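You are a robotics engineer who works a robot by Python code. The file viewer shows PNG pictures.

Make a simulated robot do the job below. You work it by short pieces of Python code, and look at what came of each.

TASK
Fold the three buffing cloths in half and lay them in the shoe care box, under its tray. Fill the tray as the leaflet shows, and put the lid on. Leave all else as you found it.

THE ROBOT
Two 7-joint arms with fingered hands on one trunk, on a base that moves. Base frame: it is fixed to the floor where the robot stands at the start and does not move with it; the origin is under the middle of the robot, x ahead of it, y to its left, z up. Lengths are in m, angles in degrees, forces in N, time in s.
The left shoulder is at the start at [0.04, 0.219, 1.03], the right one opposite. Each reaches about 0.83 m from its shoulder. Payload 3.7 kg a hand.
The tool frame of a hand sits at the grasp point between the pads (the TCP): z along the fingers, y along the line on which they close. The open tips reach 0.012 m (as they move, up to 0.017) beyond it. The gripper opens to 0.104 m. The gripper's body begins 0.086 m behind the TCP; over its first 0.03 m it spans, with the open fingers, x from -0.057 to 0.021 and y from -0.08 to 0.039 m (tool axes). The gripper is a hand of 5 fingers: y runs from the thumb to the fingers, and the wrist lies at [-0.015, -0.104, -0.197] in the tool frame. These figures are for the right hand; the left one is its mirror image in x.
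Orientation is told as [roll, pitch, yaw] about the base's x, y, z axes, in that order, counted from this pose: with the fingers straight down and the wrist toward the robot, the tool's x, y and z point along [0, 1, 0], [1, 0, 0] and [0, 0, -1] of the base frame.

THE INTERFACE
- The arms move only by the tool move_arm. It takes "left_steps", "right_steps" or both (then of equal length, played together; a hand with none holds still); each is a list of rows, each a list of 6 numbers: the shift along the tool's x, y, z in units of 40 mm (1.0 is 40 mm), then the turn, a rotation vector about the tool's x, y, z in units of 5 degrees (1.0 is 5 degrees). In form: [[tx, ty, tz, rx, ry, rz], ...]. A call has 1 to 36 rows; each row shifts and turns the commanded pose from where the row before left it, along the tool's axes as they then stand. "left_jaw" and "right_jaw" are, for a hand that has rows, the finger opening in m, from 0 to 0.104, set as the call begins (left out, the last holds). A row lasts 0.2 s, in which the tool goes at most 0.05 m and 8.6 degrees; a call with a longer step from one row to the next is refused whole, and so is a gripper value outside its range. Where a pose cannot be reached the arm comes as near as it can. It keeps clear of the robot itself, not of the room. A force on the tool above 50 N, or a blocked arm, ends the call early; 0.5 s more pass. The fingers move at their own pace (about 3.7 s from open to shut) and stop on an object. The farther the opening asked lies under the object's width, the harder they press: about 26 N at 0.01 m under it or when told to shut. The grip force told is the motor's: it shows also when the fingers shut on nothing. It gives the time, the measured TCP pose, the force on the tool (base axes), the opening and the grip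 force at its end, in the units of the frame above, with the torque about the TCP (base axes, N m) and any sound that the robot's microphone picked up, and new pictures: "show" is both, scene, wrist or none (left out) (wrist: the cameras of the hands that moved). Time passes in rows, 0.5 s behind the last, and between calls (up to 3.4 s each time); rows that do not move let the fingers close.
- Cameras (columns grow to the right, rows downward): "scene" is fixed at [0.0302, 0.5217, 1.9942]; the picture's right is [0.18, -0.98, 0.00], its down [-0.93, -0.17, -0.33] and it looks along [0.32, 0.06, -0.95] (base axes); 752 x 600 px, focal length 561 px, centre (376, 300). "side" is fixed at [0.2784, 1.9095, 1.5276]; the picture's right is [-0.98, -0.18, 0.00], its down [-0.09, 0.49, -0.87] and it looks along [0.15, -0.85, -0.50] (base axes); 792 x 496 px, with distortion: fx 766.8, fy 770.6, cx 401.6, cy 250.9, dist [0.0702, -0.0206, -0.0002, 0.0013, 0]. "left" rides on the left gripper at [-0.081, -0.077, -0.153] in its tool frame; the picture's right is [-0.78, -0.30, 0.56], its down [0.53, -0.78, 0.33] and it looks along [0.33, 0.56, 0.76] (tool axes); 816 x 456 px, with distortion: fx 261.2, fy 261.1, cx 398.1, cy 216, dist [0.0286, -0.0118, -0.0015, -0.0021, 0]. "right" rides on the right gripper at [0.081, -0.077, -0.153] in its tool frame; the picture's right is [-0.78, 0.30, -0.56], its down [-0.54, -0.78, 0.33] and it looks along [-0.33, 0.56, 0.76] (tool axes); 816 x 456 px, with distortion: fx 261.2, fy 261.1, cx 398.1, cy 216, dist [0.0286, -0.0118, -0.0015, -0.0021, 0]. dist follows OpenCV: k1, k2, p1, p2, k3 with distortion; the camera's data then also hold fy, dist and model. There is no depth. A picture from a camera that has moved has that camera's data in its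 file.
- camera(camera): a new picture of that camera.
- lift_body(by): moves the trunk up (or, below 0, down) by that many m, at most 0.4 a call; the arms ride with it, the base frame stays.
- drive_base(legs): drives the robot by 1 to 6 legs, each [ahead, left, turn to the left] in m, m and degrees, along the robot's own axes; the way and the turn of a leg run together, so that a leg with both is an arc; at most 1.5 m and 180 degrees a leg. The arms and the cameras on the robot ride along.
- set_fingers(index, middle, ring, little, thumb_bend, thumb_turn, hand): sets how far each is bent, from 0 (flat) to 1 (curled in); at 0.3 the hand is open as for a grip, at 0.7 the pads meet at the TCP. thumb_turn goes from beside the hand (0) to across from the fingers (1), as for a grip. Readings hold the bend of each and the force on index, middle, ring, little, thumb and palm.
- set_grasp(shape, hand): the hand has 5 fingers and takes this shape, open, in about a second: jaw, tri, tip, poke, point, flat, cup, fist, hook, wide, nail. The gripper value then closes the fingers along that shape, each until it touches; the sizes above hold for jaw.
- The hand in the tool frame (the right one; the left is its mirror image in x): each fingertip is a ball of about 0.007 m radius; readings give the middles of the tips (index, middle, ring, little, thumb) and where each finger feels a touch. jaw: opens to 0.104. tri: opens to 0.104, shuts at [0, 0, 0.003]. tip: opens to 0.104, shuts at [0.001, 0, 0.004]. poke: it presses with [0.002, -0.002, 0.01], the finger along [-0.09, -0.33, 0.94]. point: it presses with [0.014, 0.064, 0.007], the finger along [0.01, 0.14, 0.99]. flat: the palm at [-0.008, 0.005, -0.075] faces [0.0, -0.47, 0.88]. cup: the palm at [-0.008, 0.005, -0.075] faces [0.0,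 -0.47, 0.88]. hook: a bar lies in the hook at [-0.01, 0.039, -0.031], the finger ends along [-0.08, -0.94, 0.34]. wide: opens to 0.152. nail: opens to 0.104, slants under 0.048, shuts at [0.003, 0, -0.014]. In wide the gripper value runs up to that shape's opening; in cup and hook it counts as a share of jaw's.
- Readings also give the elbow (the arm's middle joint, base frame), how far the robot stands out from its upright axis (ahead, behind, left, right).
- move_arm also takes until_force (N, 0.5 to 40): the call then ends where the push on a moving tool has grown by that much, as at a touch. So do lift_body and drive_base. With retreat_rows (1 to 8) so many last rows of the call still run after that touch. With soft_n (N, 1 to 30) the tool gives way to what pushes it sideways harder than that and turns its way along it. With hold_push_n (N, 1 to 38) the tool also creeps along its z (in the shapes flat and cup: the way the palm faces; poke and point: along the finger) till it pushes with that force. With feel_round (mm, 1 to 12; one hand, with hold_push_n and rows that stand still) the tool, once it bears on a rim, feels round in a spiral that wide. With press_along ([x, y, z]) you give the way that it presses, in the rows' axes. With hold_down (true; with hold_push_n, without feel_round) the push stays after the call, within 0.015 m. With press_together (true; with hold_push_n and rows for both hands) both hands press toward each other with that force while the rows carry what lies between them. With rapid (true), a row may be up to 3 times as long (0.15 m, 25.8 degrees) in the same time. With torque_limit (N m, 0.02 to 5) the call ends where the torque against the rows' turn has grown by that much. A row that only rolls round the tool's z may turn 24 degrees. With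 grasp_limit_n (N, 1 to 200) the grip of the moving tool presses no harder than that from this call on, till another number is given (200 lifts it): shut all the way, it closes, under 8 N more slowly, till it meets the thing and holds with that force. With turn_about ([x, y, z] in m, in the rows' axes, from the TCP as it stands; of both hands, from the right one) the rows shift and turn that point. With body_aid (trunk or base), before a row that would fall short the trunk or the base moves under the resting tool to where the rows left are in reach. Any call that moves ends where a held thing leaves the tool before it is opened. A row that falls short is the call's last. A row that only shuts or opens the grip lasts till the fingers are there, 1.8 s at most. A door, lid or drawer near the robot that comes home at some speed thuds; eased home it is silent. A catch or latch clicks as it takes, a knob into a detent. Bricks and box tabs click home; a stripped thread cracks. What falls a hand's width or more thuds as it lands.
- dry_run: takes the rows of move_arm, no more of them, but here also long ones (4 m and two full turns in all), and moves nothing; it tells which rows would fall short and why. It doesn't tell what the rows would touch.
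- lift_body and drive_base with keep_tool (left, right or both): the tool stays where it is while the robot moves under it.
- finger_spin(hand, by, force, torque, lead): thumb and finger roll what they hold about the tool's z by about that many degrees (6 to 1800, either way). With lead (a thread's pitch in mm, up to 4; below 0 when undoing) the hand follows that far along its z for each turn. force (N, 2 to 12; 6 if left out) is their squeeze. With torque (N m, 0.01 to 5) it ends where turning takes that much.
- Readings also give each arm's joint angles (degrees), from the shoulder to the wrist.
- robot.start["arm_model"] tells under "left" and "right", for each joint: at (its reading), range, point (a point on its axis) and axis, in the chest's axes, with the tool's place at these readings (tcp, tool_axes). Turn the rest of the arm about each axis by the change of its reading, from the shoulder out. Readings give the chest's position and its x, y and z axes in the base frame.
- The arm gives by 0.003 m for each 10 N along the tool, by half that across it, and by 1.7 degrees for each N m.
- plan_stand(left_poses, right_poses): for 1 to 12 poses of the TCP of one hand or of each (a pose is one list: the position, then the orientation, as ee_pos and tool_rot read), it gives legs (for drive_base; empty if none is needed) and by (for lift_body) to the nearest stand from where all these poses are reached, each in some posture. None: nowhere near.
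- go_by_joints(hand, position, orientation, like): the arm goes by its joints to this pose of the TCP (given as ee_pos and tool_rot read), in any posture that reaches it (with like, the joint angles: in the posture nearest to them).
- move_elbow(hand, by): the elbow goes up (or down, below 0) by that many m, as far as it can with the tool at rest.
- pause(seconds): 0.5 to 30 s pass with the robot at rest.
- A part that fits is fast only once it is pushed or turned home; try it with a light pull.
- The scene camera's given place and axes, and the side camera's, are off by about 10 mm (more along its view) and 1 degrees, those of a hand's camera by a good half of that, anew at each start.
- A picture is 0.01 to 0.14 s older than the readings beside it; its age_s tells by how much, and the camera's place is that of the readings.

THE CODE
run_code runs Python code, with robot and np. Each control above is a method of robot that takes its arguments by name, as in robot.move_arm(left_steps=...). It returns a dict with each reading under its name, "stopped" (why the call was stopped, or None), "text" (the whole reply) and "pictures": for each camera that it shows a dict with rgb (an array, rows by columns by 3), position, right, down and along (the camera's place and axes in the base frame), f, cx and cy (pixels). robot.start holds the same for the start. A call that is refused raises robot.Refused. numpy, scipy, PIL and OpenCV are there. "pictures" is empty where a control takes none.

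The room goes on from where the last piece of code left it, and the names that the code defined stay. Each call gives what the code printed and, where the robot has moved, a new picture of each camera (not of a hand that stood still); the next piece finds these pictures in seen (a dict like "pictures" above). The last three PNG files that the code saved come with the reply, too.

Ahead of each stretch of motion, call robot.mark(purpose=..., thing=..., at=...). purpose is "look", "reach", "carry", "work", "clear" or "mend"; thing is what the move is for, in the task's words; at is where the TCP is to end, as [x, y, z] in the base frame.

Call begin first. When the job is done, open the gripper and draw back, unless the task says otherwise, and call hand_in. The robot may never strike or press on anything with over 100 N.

Request:
begin()

```text
The code runs in /workdir/runs/start0.
time_s: 0.0
left_ee_pos: [0.3615, 0.4659, 1.0448]
left_tool_rot: [0.3, -0.4, 0.0]
left_wrist_force: [0.0, 0.0, 0.0]
left_wrist_torque: [0.0, 0.0, 0.0]
left_grip_width: 0.1036
left_finger_force: 0.1
left_shape: jaw
left_bend: [0.3, 0.3, 0.3, 0.3, 0.3, 0.97]
left_finger forces: [0.1, 0.0, 0.1, 0.1, 0.0, 0.0]
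left_fingertips: [[-0.0068, 0.0578, 0.003], [0.0106, 0.0595, 0.0038], [0.0275, 0.0591, -0.0003], [0.0433, 0.0573, -0.0185], [0.0001, -0.0585, 0.002]]
left_joint angles: [12.7, 88.3, 33.2, 106.5, 90.6, -98.6, 15.5]
left_elbow: [0.0561, 0.5368, 1.036]
right_ee_pos: [0.4233, 0.0256, 0.9947]
right_tool_rot: [-0.1, 0.2, 0.4]
right_wrist_force: [0.0, 0.0, 0.0]
right_wrist_torque: [0.0, 0.0, 0.0]
right_grip_width: 0.1037
right_finger_force: 0.1
right_shape: jaw
right_bend: [0.3, 0.3, 0.3, 0.3, 0.3, 0.97]
right_finger forces: [0.0, 0.1, 0.1, 0.1, 0.0, 0.0]
right_fingertips: [[0.0065, 0.0575, 0.0034], [-0.011, 0.0592, 0.0045], [-0.0283, 0.059, 0.0004], [-0.0437, 0.057, -0.0193], [0.0005, -0.0588, 0.002]]
right_joint angles: [112.9, 15.2, -82.2, 107.3, -101.8, 97.5, -90.0]
right_elbow: [0.3261, -0.2828, 1.1541]
trunk travel left (down, up): [-0.268, 0.204]
robot x, y, heading: [-0.0027, -0.0026, 0.0]
stands out: [0.5, 0.41, 0.6, 0.34]
chest position: [0.0008, 0.0022, 1.03]
chest axes: [[1.0, 0.0, -0.0007], [0.0, 1.0, -0.0021], [0.0007, 0.0021, 1.0]]
at 0 s; pictures: scene, right, left, side
```

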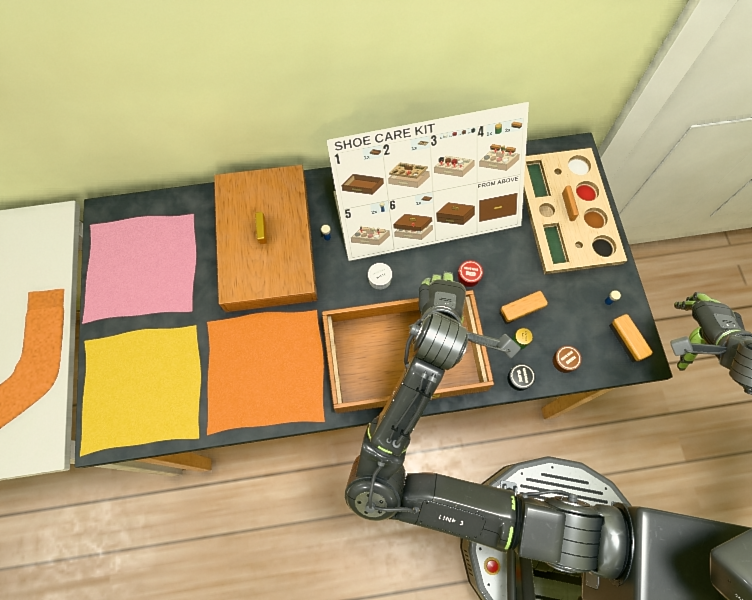

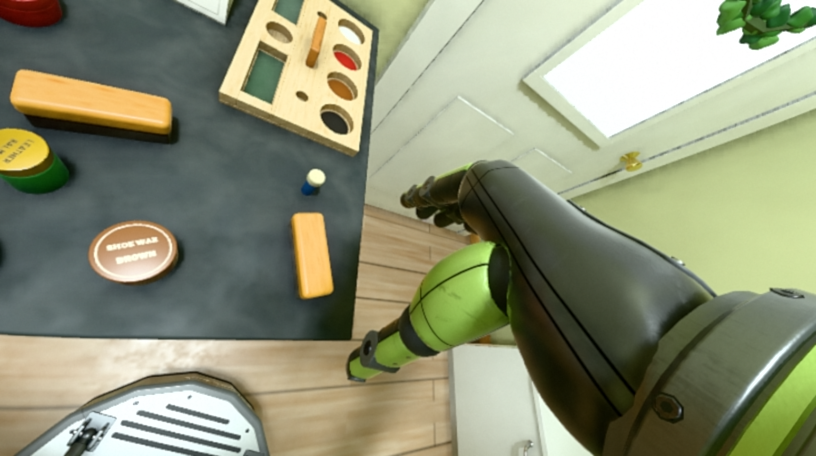

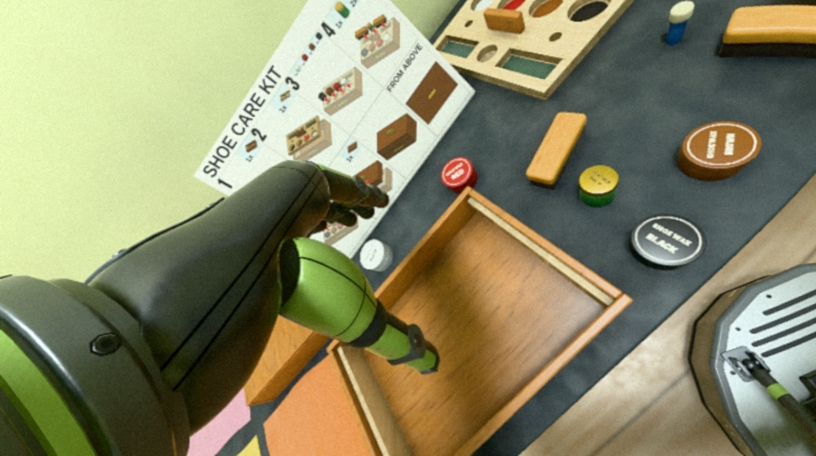

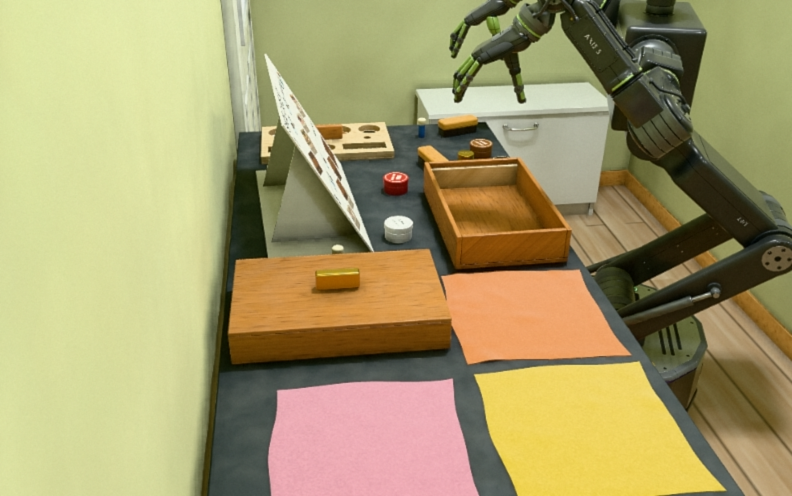

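```python
import numpy as np, cv2
from PIL import Image
S=robot.start
print(S.keys())
for k,p in S['pictures'].items():
    print(k,{a:(b if a!='rgb' else b.shape) for a,b in p.items()})
print(S['arm_model'])
def crop(p,x0,y0,x1,y1,s,name):
    im=p['rgb'] if isinstance(p,dict) else p
    c=im[y0:y1,x0:x1]
    c=cv2.resize(c,None,fx=s,fy=s,interpolation=cv2.INTER_CUBIC)
    Image.fromarray(c).save(name)
P0=S['pictures']
crop(P0['scene'],320,90,540,270,6,'a.png')
crop(P0['scene'],480,130,680,410,4,'b.png')
crop(P0['left'],190,0,490,270,4,'c.png')
```

```text
dict_keys(['stopped', 'text', 'time_s', 'left_ee_pos', 'left_tool_rot', 'left_wrist_force', 'left_wrist_torque', 'left_grip_width', 'left_finger_force', 'left_shape', 'left_bend', 'left_finger forces', 'left_fingertips', 'left_joint angles', 'left_elbow', 'right_ee_pos', 'right_tool_rot', 'right_wrist_force', 'right_wrist_torque', 'right_grip_width', 'right_finger_force', 'right_shape', 'right_bend', 'right_finger forces', 'right_fingertips', 'right_joint angles', 'right_elbow', 'trunk travel left (down, up)', 'robot x, y, heading', 'stands out', 'chest position', 'chest axes', 'pictures', 'arm_model'])
scene {'position': array([0.0302, 0.5217, 1.9942]), 'right': array([ 0.1759, -0.9844,  0.    ]), 'down': array([-0.9308, -0.1663, -0.3255]), 'along': array([ 0.3204,  0.0572, -0.9456]), 'f': 560.6, 'cx': 376.0, 'cy': 300.0, 'age_s': 0.083, 'rgb': (600, 752, 3)}
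right {'position': array([0.3462, 0.1067, 1.1476]), 'right': array([ 0.3036, -0.7723,  0.558 ]), 'down': array([-0.774 , -0.5414, -0.3283]), 'along': array([ 0.5556, -0.3322, -0.7622]), 'f': 261.2, 'cx': 398.1, 'cy': 216.0, 'fy': 261.1, 'dist': array([ 0.0286, -0.0118, -0.0015, -0.0021,  0.    ]), 'model': 'radial', 'age_s': 0.056, 'rgb': (456, 816, 3)}
left {'position': array([0.2837, 0.3841, 1.1974]), 'right': array([-0.2926, -0.7741, -0.5613]), 'down': array([-0.7744,  0.5362, -0.3357]), 'along': array([ 0.5609,  0.3365, -0.7564]), 'f': 261.2, 'cx': 398.1, 'cy': 216.0, 'fy': 261.1, 'dist': array([ 0.0286, -0.0118, -0.0015, -0.0021,  0.    ]), 'model': 'radial', 'age_s': 0.052, 'rgb': (456, 816, 3)}
side {'position': array([0.2784, 1.9095, 1.5276]), 'right': array([-0.9845, -0.1752,  0.    ]), 'down': array([-0.0871,  0.4892, -0.8678]), 'along': array([ 0.1521, -0.8544, -0.4969]), 'f': 766.8, 'cx': 401.6, 'cy': 250.9, 'fy': 770.6, 'dist': array([ 0.0702, -0.0206, -0.0002,  0.0013,  0.    ]), 'model': 'radial', 'age_s': 0.09, 'rgb': (496, 792, 3)}
{'left': {'at': [12.69, 88.32, 33.21, 106.5, 90.63, -98.65, 15.46], 'range': [[-66.0, 170.0], [-23.0, 147.0], [-147.0, 147.0], [2.0, 144.0], [-164.0, 164.0], [-115.0, 115.0], [-172.0, 172.0]], 'point': [[0.0393, 0.1484, 0.0009], [0.0393, 0.217, 0.0011], [0.0399, 0.3121, -0.0014], [0.0552, 0.5343, 0.0071], [0.1216, 0.5283, 0.0759], [0.254, 0.4745, 0.2145], [0.2875, 0.4749, 0.1709]], 'axis': [[0.0, -1.0, -0.0021], [0.9754, -0.0005, 0.2204], [-0.0064, -0.9996, 0.0264], [0.7186, -0.023, -0.6951], [-0.6649, 0.27, -0.6964], [-0.2116, -0.9623, -0.1711], [-0.6082, -0.0074, 0.7938]], 'slides': [False, False, False, False, False, False, False], 'tcp': [0.36, 0.4613, 0.018], 'tool_axes': [[0.0, 1.0, 0.0093], [1.0, -0.0001, 0.008], [0.008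, 0.0093, -0.9999]]}, 'right': {'at': [112.87, 15.19, -82.19, 107.25, -101.79, 97.46, -89.99], 'range': [[-66.0, 170.0], [-23.0, 147.0], [-147.0, 147.0], [2.0, 144.0], [-164.0, 164.0], [-115.0, 115.0], [-172.0, 172.0]], 'point': [[0.0393, -0.1528, 0.0003], [0.0393, -0.2213, 0.0001], [0.1239, -0.2463, 0.0358], [0.325, -0.2856, 0.1237], [0.335, -0.1921, 0.1422], [0.318, 0.0051, 0.1635], [0.351, 0.0055, 0.1195]], 'axis': [[0.0, -1.0, -0.0021], [0.3892, 0.002, -0.9211], [0.8889, -0.2629, 0.3751], [-0.4184, -0.133, 0.8985], [-0.0858, 0.9906, 0.1067], [-0.7997, -0.0045, -0.6004], [0.6004, 0.0071, -0.7997]], 'slides': [False, False, False, False, False, False, False], 'tcp': [0.4219, 0.0215, -0.0339], 'tool_axes': [[-0.0077, 1.0, 0.003], [1.0, 0.0077, -0.0017], [-0.0018, 0.003, -1.0]]}}
at 0 s; pictures: a.png, b.png, c.png
```

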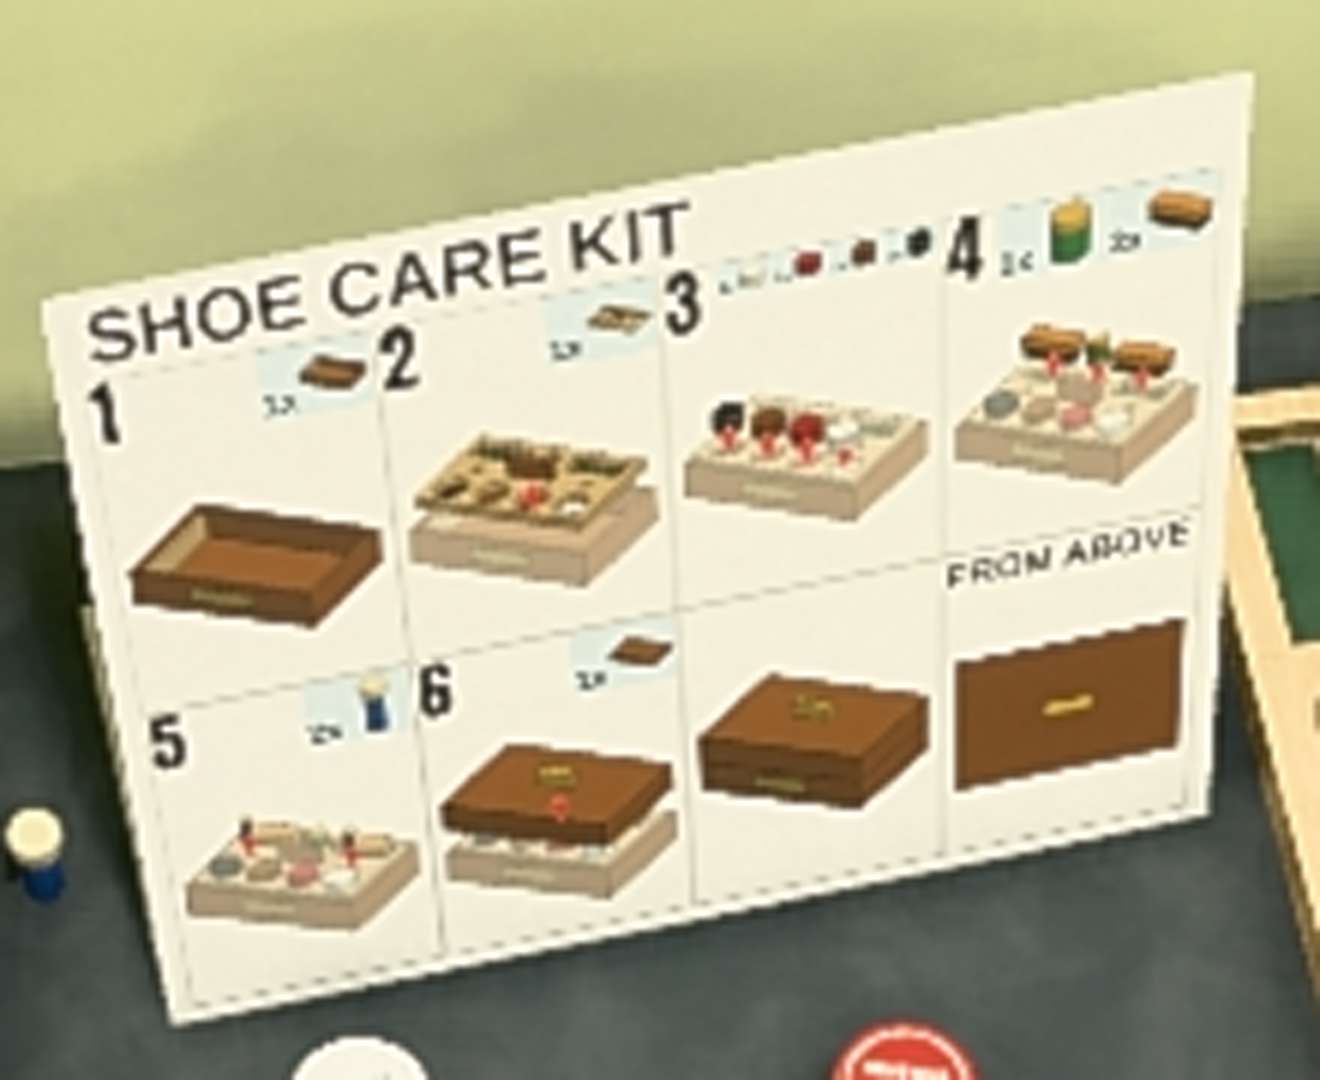

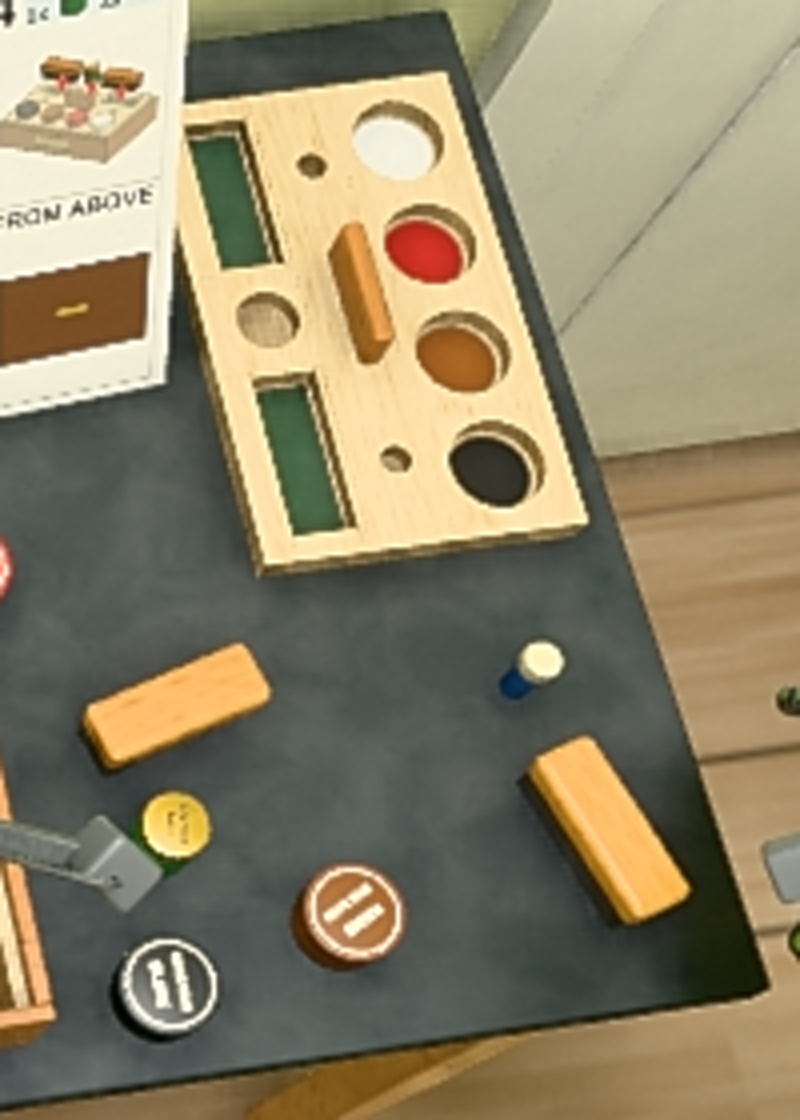

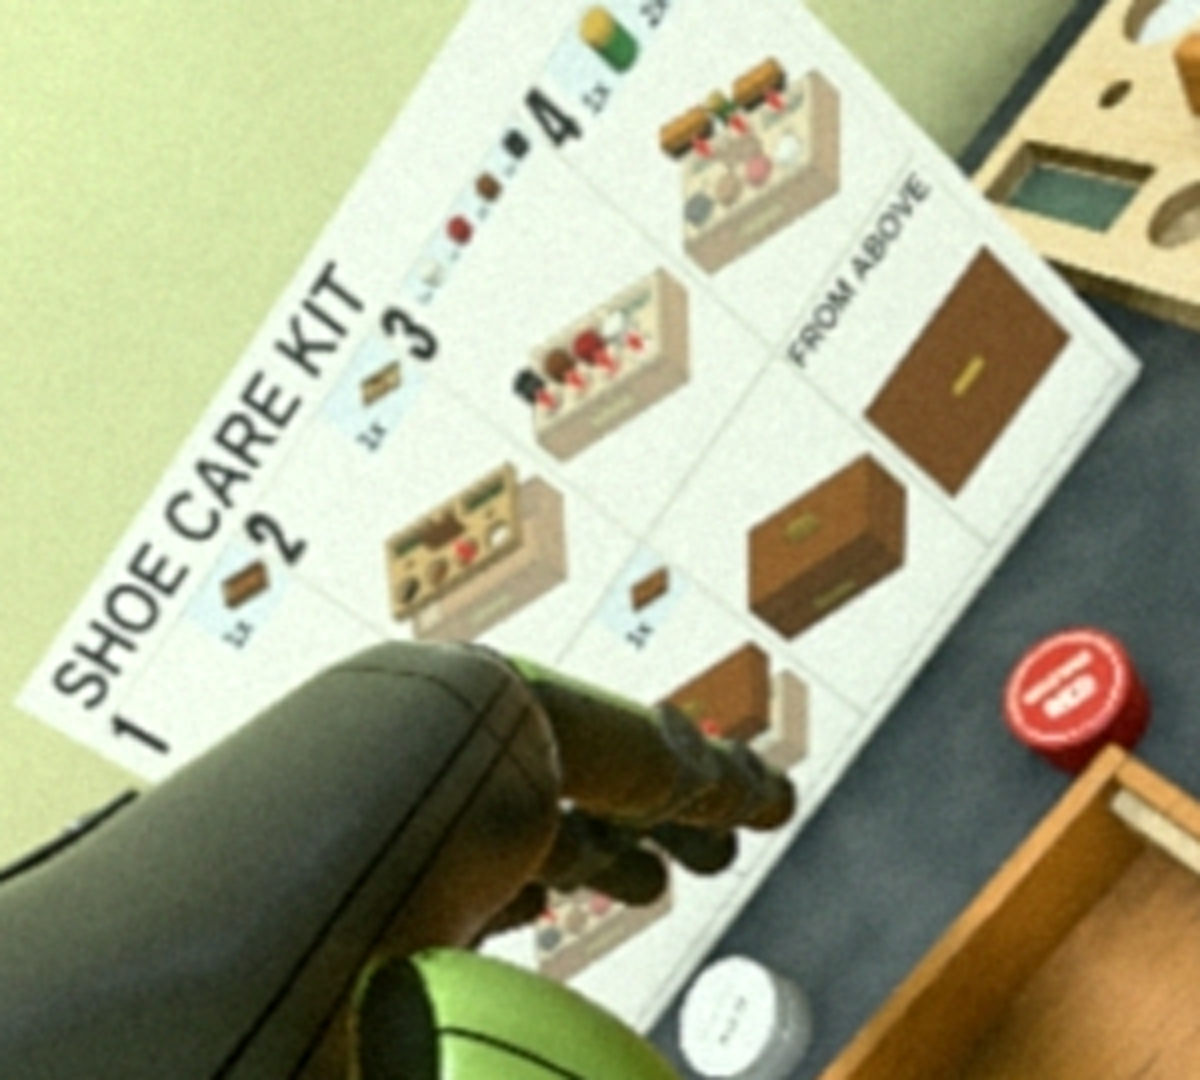

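```python
def grid(p,x0,y0,x1,y1,s,name,step=20,pts=None):
    im=p['rgb'] if isinstance(p,dict) else p
    c=np.ascontiguousarray(im[y0:y1,x0:x1])
    c=cv2.resize(c,None,fx=s,fy=s,interpolation=cv2.INTER_CUBIC)
    for x in range((x0//step+1)*step,x1,step):
        X=int((x-x0+0.5)*s); cv2.line(c,(X,0),(X,8),(255,0,0),1); cv2.putText(c,str(x),(X-12,20),cv2.FONT_HERSHEY_SIMPLEX,0.4,(255,0,0),1)
    for y in range((y0//step+1)*step,y1,step):
        Y=int((y-y0+0.5)*s); cv2.line(c,(0,Y),(8,Y),(255,0,0),1); cv2.putText(c,str(y),(10,Y+4),cv2.FONT_HERSHEY_SIMPLEX,0.4,(255,0,0),1)
    if pts is not None:
        for q in pts:
            cv2.drawMarker(c,(int(round((q[0]-x0+0.5)*s-0.5)),int(round((q[1]-y0+0.5)*s-0.5))),(0,255,255),cv2.MARKER_CROSS,10,1)
    Image.fromarray(c).save(name)
grid(P0['scene'],70,150,350,480,4,'a.png')
grid(P0['scene'],310,240,680,430,4,'b.png')
grid(P0['side'],200,40,620,380,3,'c.png')
```

```text
at 0 s; pictures: a.png, b.png, c.png
```

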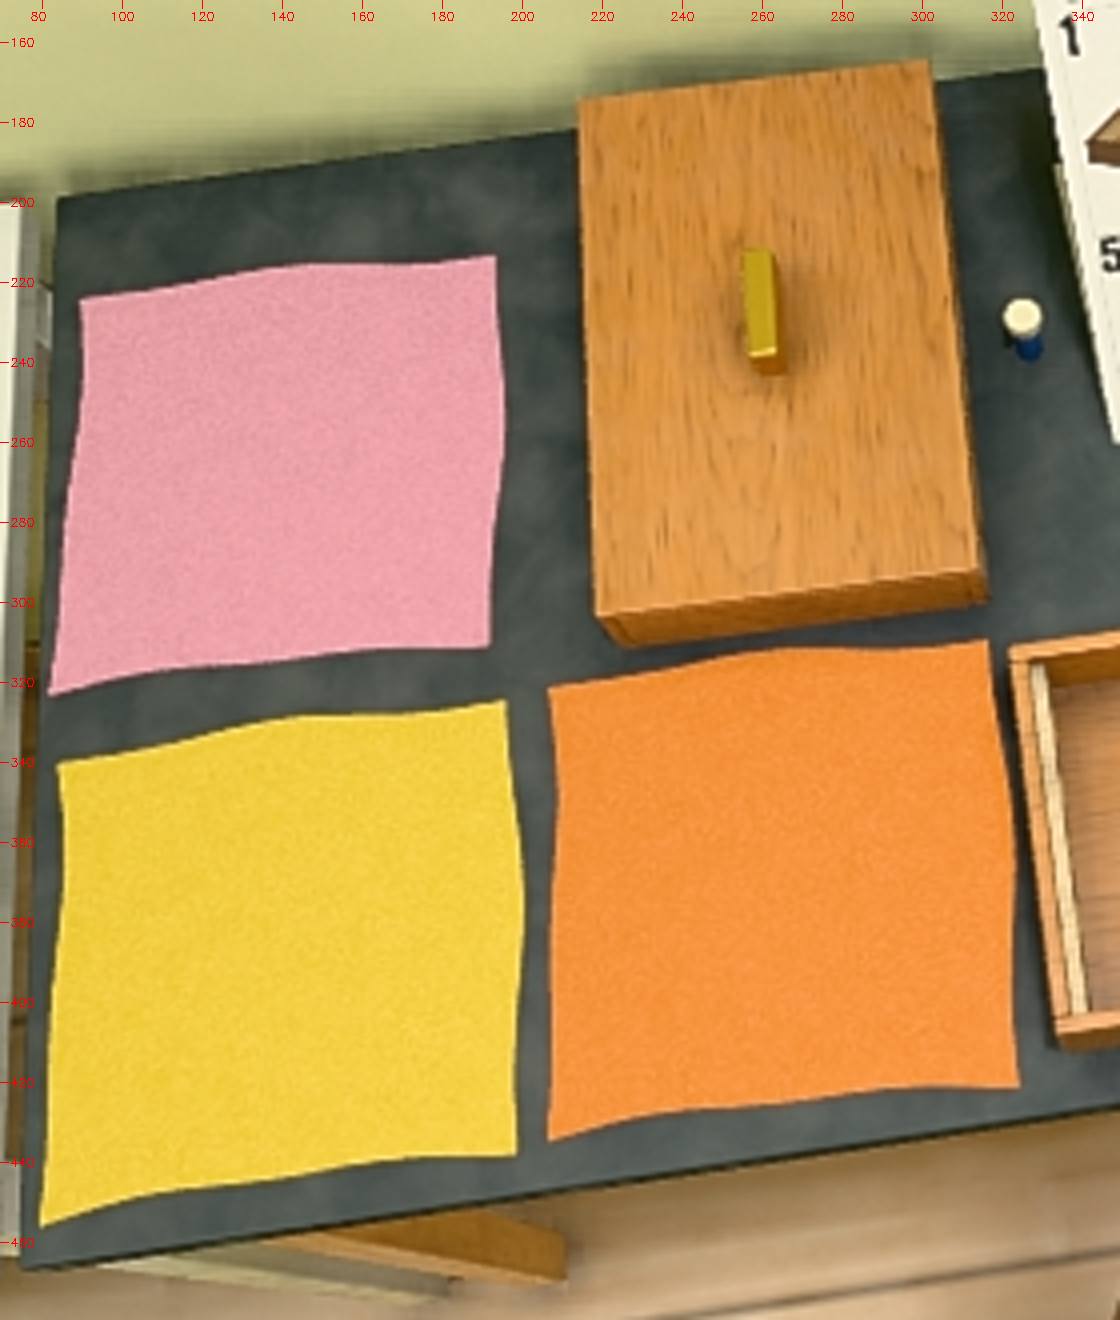

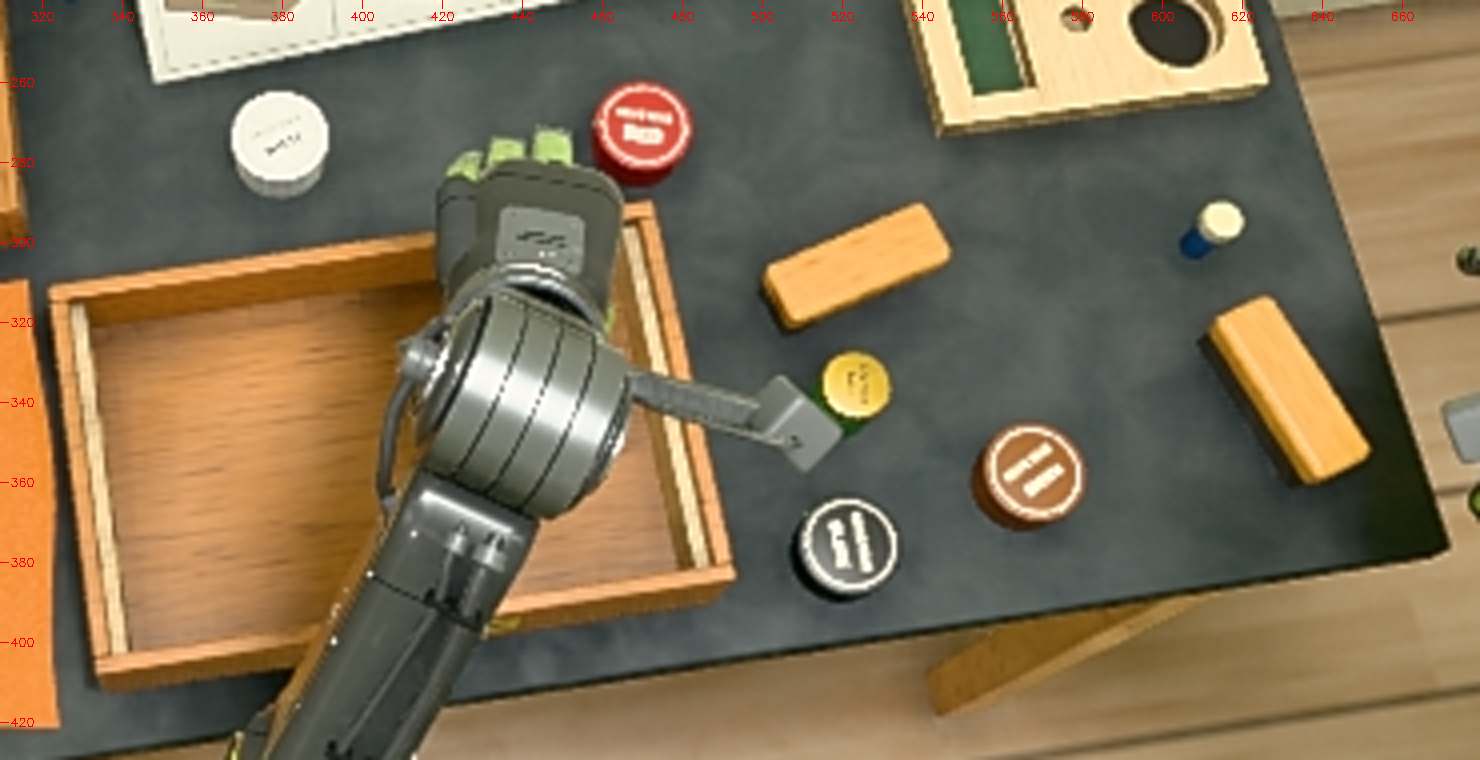

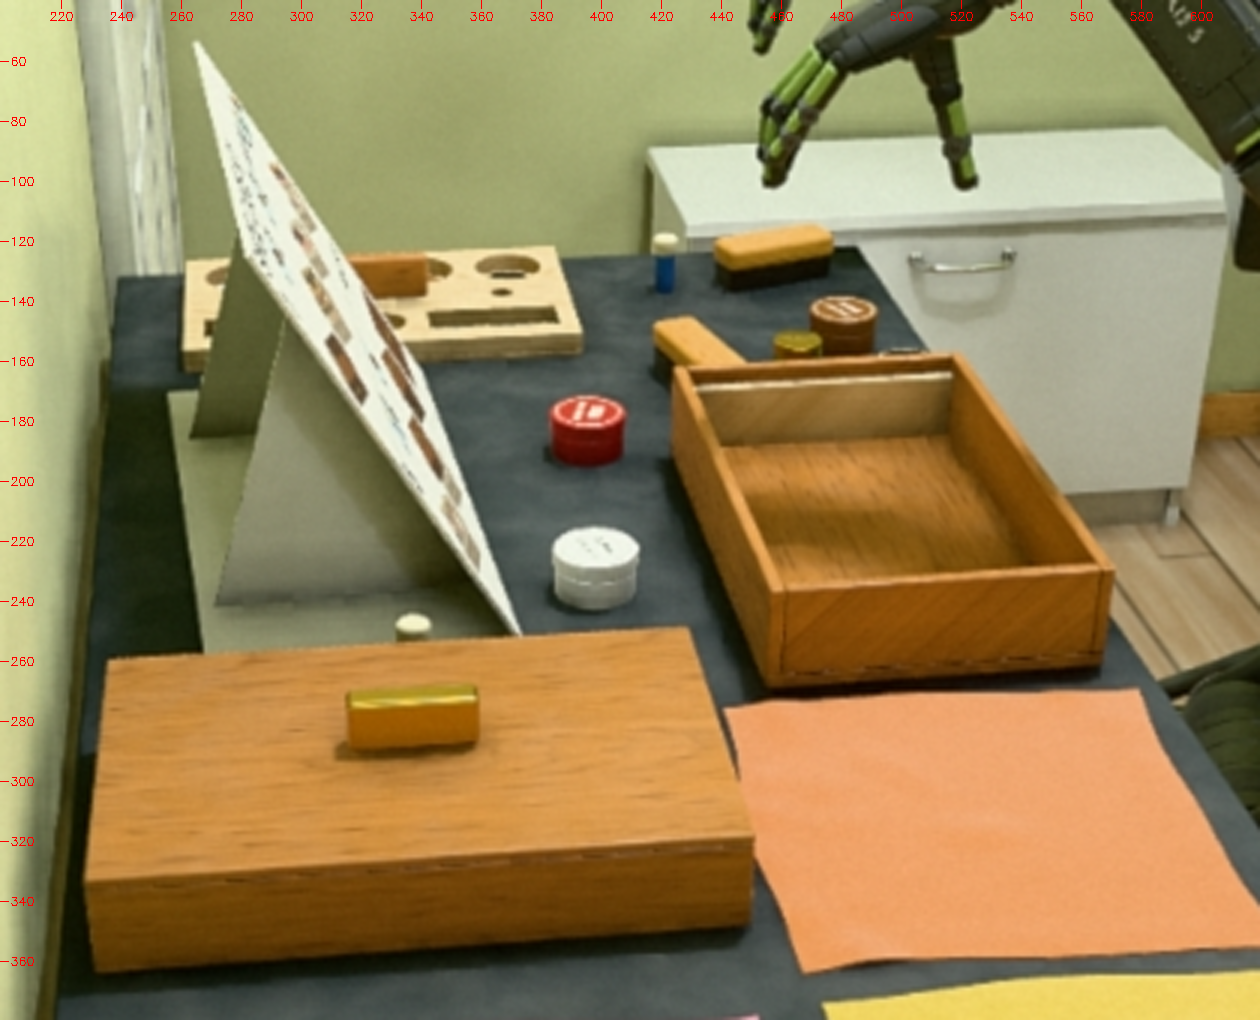

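```python
grid(P0['left'],320,0,816,456,3,'a.png')
grid(P0['right'],0,0,420,360,3,'b.png')
grid(P0['side'],200,230,792,496,2.5,'c.png')
```

```text
at 0 s; pictures: a.png, b.png, c.png
```

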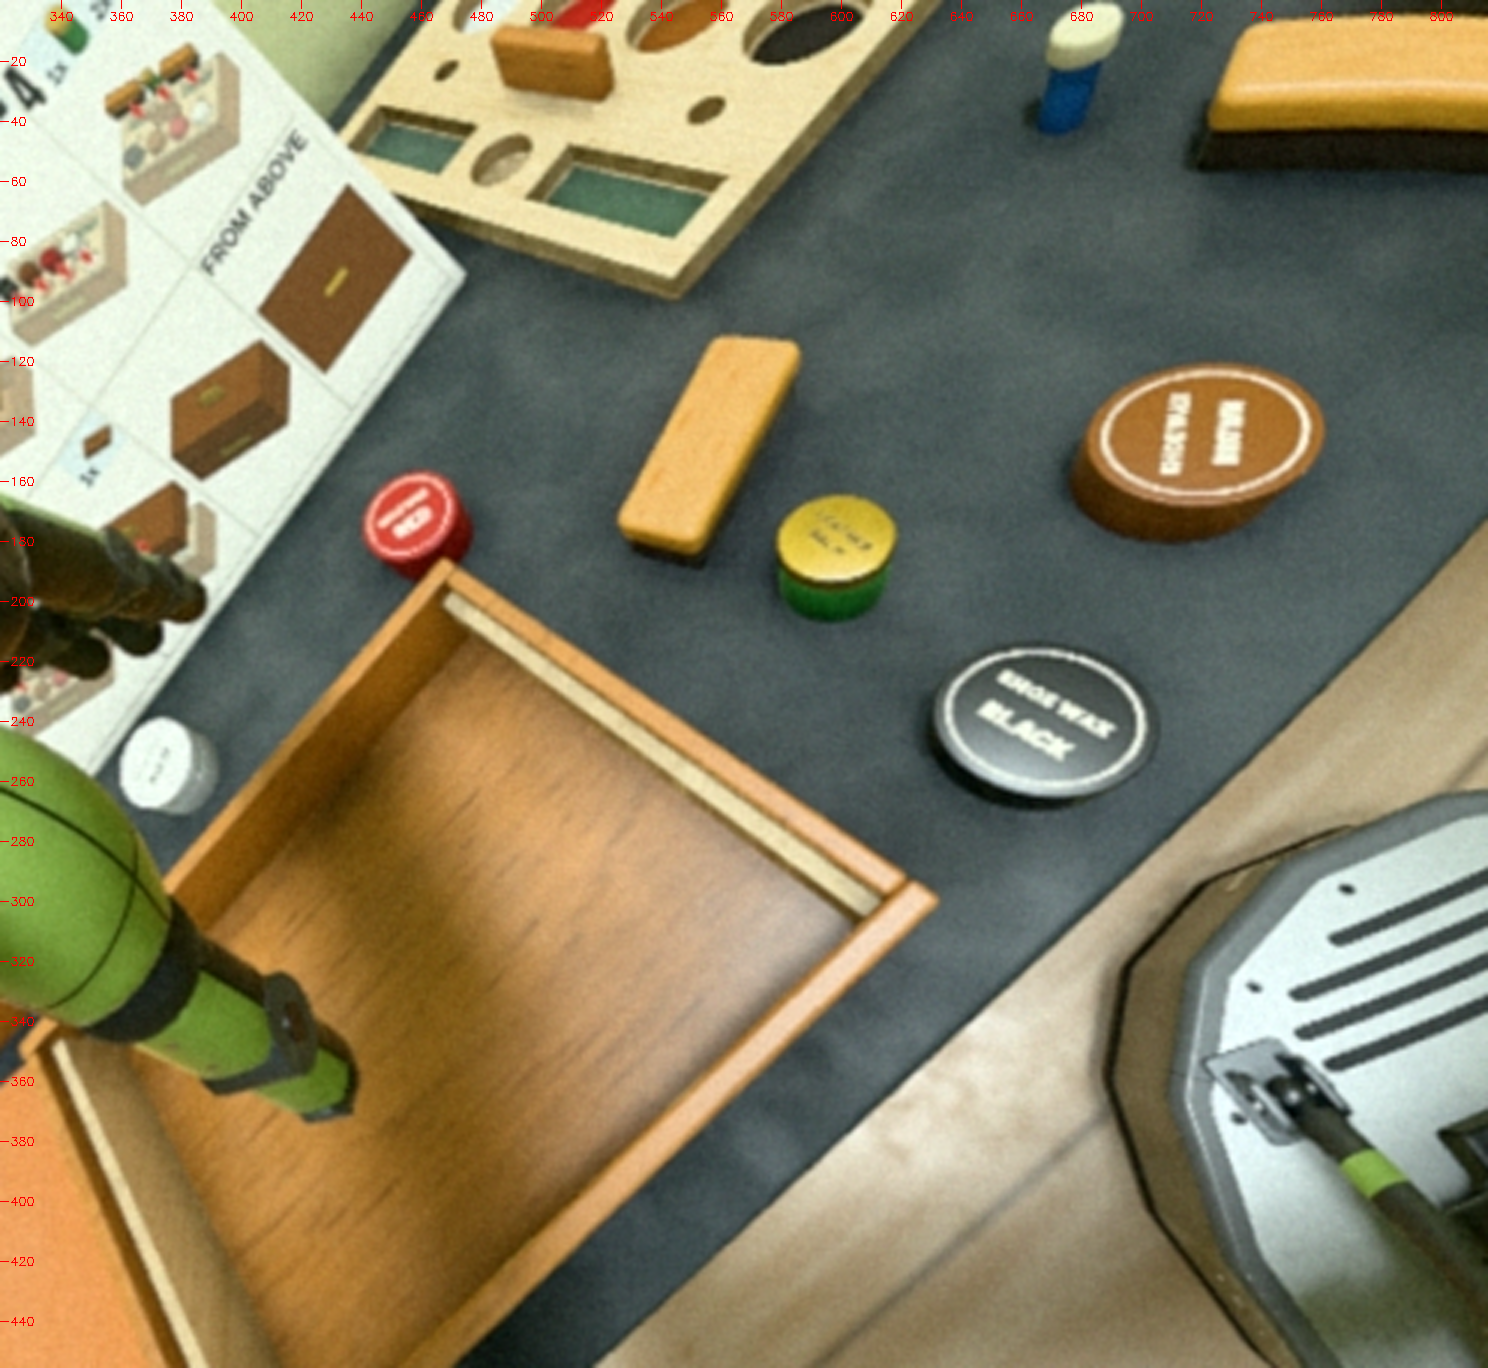

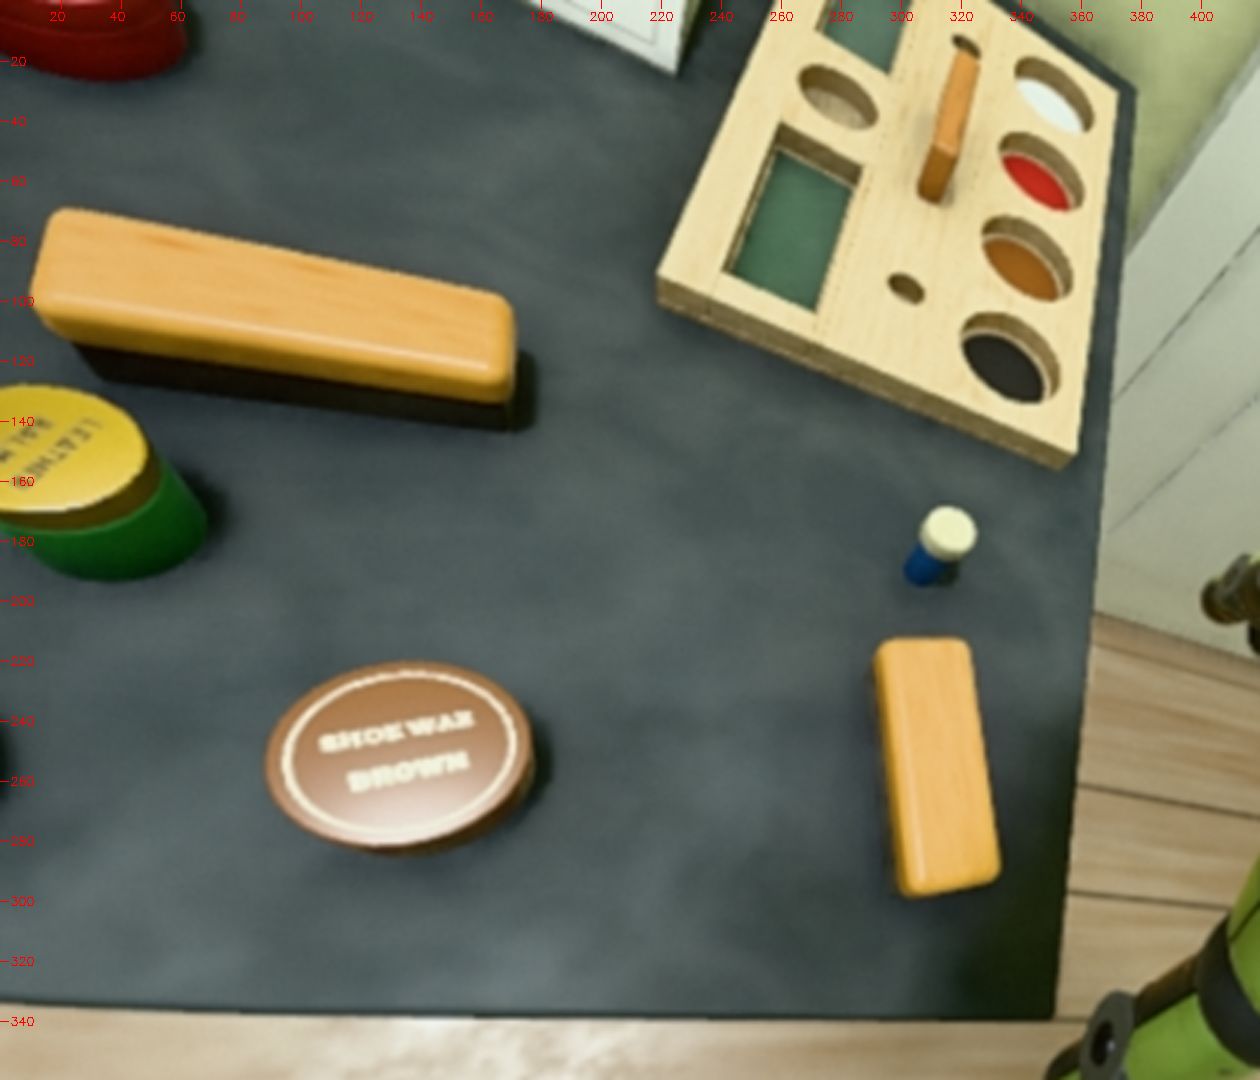

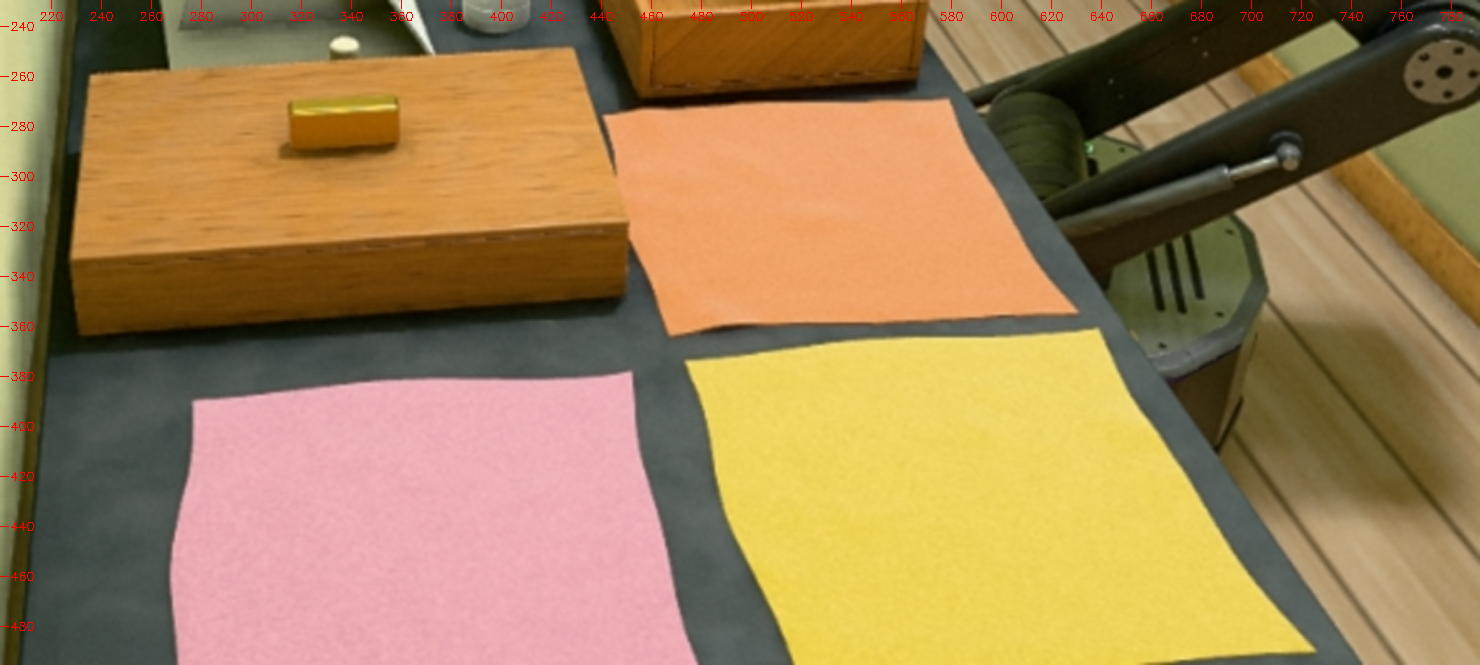

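```python
from scipy.spatial.transform import Rotation as Rot
from scipy.optimize import least_squares
np.set_printoptions(precision=4,suppress=True,linewidth=160)
R0=np.array([[0,1,0],[1,0,0],[0,0,-1.]]).T
def rpy2R(r): return Rot.from_euler('xyz',r,degrees=True).as_matrix()@R0
def R2rpy(R): return Rot.from_matrix(R@R0.T).as_euler('xyz',degrees=True)
def camR(p):
    R=np.array([p['right'],p['down'],p['along']]).T
    u,_,v=np.linalg.svd(R); return u@v
def cam(p,d=None):
    R=camR(p); t=np.array(p['position'],float)
    if d is not None:
        t=t+R@d[:3]; R=R@Rot.from_rotvec(d[3:]).as_matrix()
    K=np.array([[p['f'],0,p['cx']],[0,p.get('fy',p['f']),p['cy']],[0,0,1.]])
    return dict(R=R,t=t,K=K,D=np.array(p.get('dist',np.zeros(5)),float))
def proj(c,X):
    X=np.atleast_2d(X); Y=(X-c['t'])@c['R']; x=Y[:,0]/Y[:,2]; y=Y[:,1]/Y[:,2]
    k1,k2,p1,p2,k3=c['D']; r2=x*x+y*y; g=1+k1*r2+k2*r2**2+k3*r2**3
    xd=x*g+2*p1*x*y+p2*(r2+2*x*x); yd=y*g+p1*(r2+2*y*y)+2*p2*x*y
    return np.c_[c['K'][0,0]*xd+c['K'][0,2],c['K'][1,1]*yd+c['K'][1,2]]
def ray(c,uv):
    uv=np.array(uv,float).reshape(-1,1,2)
    n=cv2.undistortPointsIter(uv,c['K'],c['D'],None,None,(3,100,1e-10)).reshape(-1,2)
    d=np.c_[n,np.ones(len(n))]@c['R'].T
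    return d/np.linalg.norm(d,axis=1)[:,None]
def onz(c,uv,z):
    d=ray(c,uv); s=(z-c['t'][2])/d[:,2]; X=c['t']+d*s[:,None]
    return X[0] if np.ndim(uv)==1 else X
def tri(obs):
    A=np.zeros((3,3)); b=np.zeros(3)
    for c,uv in obs:
        d=ray(c,uv)[0]; M=np.eye(3)-np.outer(d,d); A+=M; b+=M@c['t']
    return np.linalg.solve(A,b)
def E(x0,y0,s): return lambda X,Y:(x0+X/s-0.5,y0+Y/s-0.5)
sA=E(70,150,4); sB=E(310,240,4); sC=E(480,130,4); sL=E(320,90,6); dA=E(200,40,3); dB=E(200,230,2.5); lA=E(320,0,3); rA=E(0,0,3); lB=E(190,0,4)
OBS={
'pink_fr':dict(scene=sA(495,256),side=dB(193,401)),'pink_nr':dict(scene=sA(489,646),side=dB(632,372)),
'yel_fr':dict(scene=sA(505,701),side=dB(685,361)),'yel_nr':dict(scene=sA(516,1155),side=dB(1098,329)),'yel_nl':dict(scene=sA(40,1225),side=dB(1315,651)),
'or_fl':dict(scene=sA(548,689),side=dB(669,335)),'or_fr':dict(scene=sA(988,640),side=dB(603,116)),'or_nr':dict(scene=sA(1020,1087),side=dB(949,99)),'or_nl':dict(scene=sA(548,1140),side=dB(1078,313)),
'lid_fl':dict(scene=sA(578,101),side=dA(84,881)),'lid_fr':dict(scene=sA(930,59),side=dA(108,660)),'lid_nr':dict(scene=sA(981,567),side=dA(689,627)),'lid_nl':dict(scene=sA(597,615),side=dA(754,836)),
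'lidh':dict(scene=sA(760,301),side=dA(412,692)),
'd1':dict(scene=sA(1022,316),side=dA(413,622)),
'd2':dict(scene=sB(1221,220),side=dA(665,238),left=lA(1085,25),right=rA(949,532)),
'box_fl':dict(scene=sB(50,287),side=dA(775,591),left=lA(20,1056)),'box_fr':dict(scene=sB(651,201),side=dA(672,367),left=lA(444,558)),
'box_nr':dict(scene=sB(735,567),side=dA(957,354),left=lA(938,901)),'box_nl':dict(scene=sB(96,660),side=dA(1114,568)),
'white':dict(scene=sB(280,136),side=dA(596,547),left=lA(159,763)),'red':dict(scene=sB(643,126),side=dA(588,410),left=lA(411,516)),
'balm':dict(scene=sB(856,384),side=dA(797,340),left=lA(836,538)),'brown':dict(scene=sB(1034,471),side=dA(843,308),left=lA(1204,431),right=rA(401,754)),
'black':dict(scene=sB(849,545),left=lA(1044,720)),
'b1':dict(scene=sB(857,262),left=lA(712,437),right=rA(285,297)),'b2':dict(scene=sB(1291,385),right=rA(938,760),side=dA(773,238)),
'tray_nl':dict(scene=sB(941,124),left=lA(677,279),right=rA(657,272),side=dA(582,334)),'tray_nr':dict(scene=sB(1268,82),right=rA(1077,451),side=dA(554,247)),'tray_fr':dict(scene=sC(445,72),right=rA(1118,92),side=dA(185,260)),
'trd1':dict(scene=sC(396,459),left=lA(707,110),right=rA(906,288),side=dA(502,292)),'trd2':dict(scene=sC(311,165),left=lA(447,70),right=rA(965,45)),
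'tab_nr':dict(scene=sB(1450,547),right=rA(1055,1018),side=dA(858,247)),'tab_fr':dict(scene=sC(445,12),right=rA(1136,92),side=dA(118,277)),
'lf_br':dict(scene=sL(1208,814),left=lA(466,274),right=rA(676,74)),'lf_tl':dict(scene=sL(42,300),side=dA(243,250),left=lB(14,702)),'lf_tr':dict(scene=sL(1253,72),side=dA(195,43)),
}
names=list(OBS); cn=['scene','side','left','right']
C0={k:cam(P0[k]) for k in cn}
X0=np.array([tri([(C0[k],uv) for k,uv in OBS[n].items()]) for n in names])
flat=[n for n in names if n[:3] in('pin','yel','or_')]
def res(v):
    d=v[:24].reshape(4,6); X=v[25:].reshape(-1,3); C={k:cam(P0[k],d[i]) for i,k in enumerate(cn)}
    r=[]
    for j,n in enumerate(names):
        for k,uv in OBS[n].items(): r+=list((proj(C[k],X[j])[0]-uv)/0.6)
        if n in flat: r.append((X[j,2]-v[24]-0.002)/0.001)
        if n[:3]=='tab': r.append((X[j,2]-v[24])/0.001)
    for i,k in enumerate(cn):
        s=1 if i<2 else 0.55
        r+=list(d[i,:3]/(0.007*s))+list(d[i,3:]/(0.011*s))
    return np.array(r)
sol=least_squares(res,np.r_[np.zeros(24),0.8,X0.ravel()],loss='soft_l1',f_scale=2)
v=sol.x; DC={k:v[:24].reshape(4,6)[i] for i,k in enumerate(cn)}; PT=dict(zip(names,v[25:].reshape(-1,3)))
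print('table z',v[24]); print(DC)
C={k:cam(P0[k],DC[k]) for k in cn}
for n in names: print(n,PT[n],{k:np.round(proj(C[k],PT[n])[0]-uv,1).tolist() for k,uv in OBS[n].items()})
```

```text
table z 0.8054104552082697
{'scene': array([-0.0036,  0.0012, -0.0206,  0.019 , -0.012 , -0.0052]), 'side': array([ 0.0068, -0.0002,  0.0087, -0.0014,  0.0016, -0.0132]), 'left': array([-0.0004,  0.0032,  0.0018, -0.0011,  0.0064,  0.0025]), 'right': array([ 0.0021, -0.003 ,  0.003 , -0.0038,  0.0115,  0.0065])}
pink_fr [0.5921 1.0959 0.8073] {'scene': [-0.1, 0.3], 'side': [-0.2, -0.1]}
pink_nr [0.3501 1.0241 0.8081] {'scene': [0.3, 0.2], 'side': [-0.1, 0.3]}
yel_fr [0.3208 1.0065 0.8074] {'scene': [0.0, -0.1], 'side': [0.0, 0.0]}
yel_nr [0.081  0.9269 0.8076] {'scene': [0.2, -0.3], 'side': [0.2, 0.1]}
yel_nl [0.0004 1.1625 0.807 ] {'scene': [-0.2, -0.1], 'side': [0.1, -0.1]}
or_fl [0.3324 0.9844 0.8075] {'scene': [0.1, -0.2], 'side': [0.1, 0.1]}
or_fr [0.4054 0.7458 0.8073] {'scene': [-0.1, 0.2], 'side': [-0.1, -0.1]}
or_nr [0.1638 0.6735 0.8075] {'scene': [0.0, -0.0], 'side': [0.0, 0.0]}
or_nl [0.0915 0.9128 0.8074] {'scene': [0.1, -0.2], 'side': [0.2, 0.0]}
lid_fl [0.6769 1.0519 0.862 ] {'scene': [0.0, -0.1], 'side': [0.1, 0.0]}
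lid_fr [0.7421 0.8513 0.8619] {'scene': [-0.0, 0.2], 'side': [-0.1, -0.1]}
lid_nr [0.4278 0.7487 0.8622] {'scene': [-0.1, 0.6], 'side': [-0.4, -0.2]}
lid_nl [0.3638 0.9497 0.8613] {'scene': [-0.0, 0.1], 'side': [-0.0, -0.0]}
lidh [0.5523 0.9002 0.8929] {'scene': [0.0, -0.2], 'side': [0.1, 0.1]}
d1 [0.5888 0.7616 0.8537] {'scene': [0.0, -0.3], 'side': [0.2, 0.1]}
d2 [0.5452 0.0988 0.8531] {'scene': [-0.2, -0.3], 'side': [0.1, 0.7], 'left': [0.6, 0.2], 'right': [0.2, -0.8]}
box_fl [0.3809 0.7214 0.8765] {'scene': [-0.5, 0.5], 'side': [-0.0, -0.2], 'left': [0.1, -0.3]}
box_fr [0.4908 0.4101 0.8761] {'scene': [0.1, -0.5], 'side': [0.1, -0.0], 'left': [0.1, 0.3]}
box_nr [0.2938 0.3431 0.8756] {'scene': [-0.6, 2.0], 'side': [0.4, -0.2], 'left': [-0.1, -0.6]}
box_nl [0.1885 0.6542 0.8772] {'scene': [-0.3, 1.4], 'side': [-1.1, -0.2]}
white [0.5069 0.6173 0.838 ] {'scene': [0.4, -0.1], 'side': [-0.2, 0.0], 'left': [-0.1, 0.4]}
red [0.5497 0.416  0.8398] {'scene': [0.4, -0.2], 'side': [0.1, 0.1], 'left': [-0.2, 0.2]}
balm [0.4149 0.2867 0.8525] {'scene': [-0.1, -0.2], 'side': [-0.1, -0.0], 'left': [0.1, 0.1]}
brown [0.3883 0.1856 0.8395] {'scene': [-0.0, -0.2], 'side': [0.2, 0.4], 'left': [0.5, 0.4], 'right': [0.1, -0.6]}
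black [0.3313 0.2774 0.8332] {'scene': [0.0, -0.0], 'left': [-0.0, 0.0]}
b1 [0.4865 0.2899 0.846 ] {'scene': [0.6, 0.2], 'left': [-0.7, -0.3], 'right': [-0.2, 0.4]}
b2 [0.4587 0.0549 0.8452] {'scene': [-0.2, 0.1], 'right': [0.2, -0.3], 'side': [0.6, 0.2]}
tray_nl [0.5872 0.2459 0.8266] {'scene': [1.0, 0.1], 'left': [-1.1, -0.2], 'right': [-0.3, 0.6], 'side': [-0.1, -0.2]}
tray_nr [0.6467 0.0672 0.8292] {'scene': [-0.2, -0.4], 'right': [-0.2, 0.5], 'side': [-0.3, -0.6]}
tray_fr [0.9405 0.1643 0.828 ] {'scene': [-0.2, -0.3], 'right': [-0.0, 0.2], 'side': [0.1, -0.1]}
trd1 [0.6669 0.1774 0.8278] {'scene': [-0.2, 0.0], 'left': [0.0, -0.1], 'right': [-0.0, 0.1], 'side': [-0.1, -0.0]}
trd2 [0.8556 0.2407 0.8293] {'scene': [0.0, 0.4], 'left': [-0.3, 0.1], 'right': [0.3, -0.1]}
tab_nr [ 0.3976 -0.0487  0.8053] {'scene': [-0.1, -0.3], 'right': [-0.1, 0.5], 'side': [-0.9, -0.2]}
tab_fr [1.0031 0.1595 0.8052] {'scene': [-0.0, 0.0], 'right': [0.2, -0.2], 'side': [0.2, 0.2]}
lf_br [0.7024 0.3111 0.8113] {'scene': [-0.2, -0.2], 'left': [0.5, 0.2], 'right': [0.1, -0.2]}
lf_tl [0.6783 0.7567 1.073 ] {'scene': [0.2, -1.2], 'side': [0.6, 0.4], 'left': [0.0, 0.1]}
lf_tr [0.8412 0.3691 1.0704] {'scene': [-0.0, 0.2], 'side': [-0.1, -0.1]}
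at 0 s; pictures: none, as the robot has not moved
```

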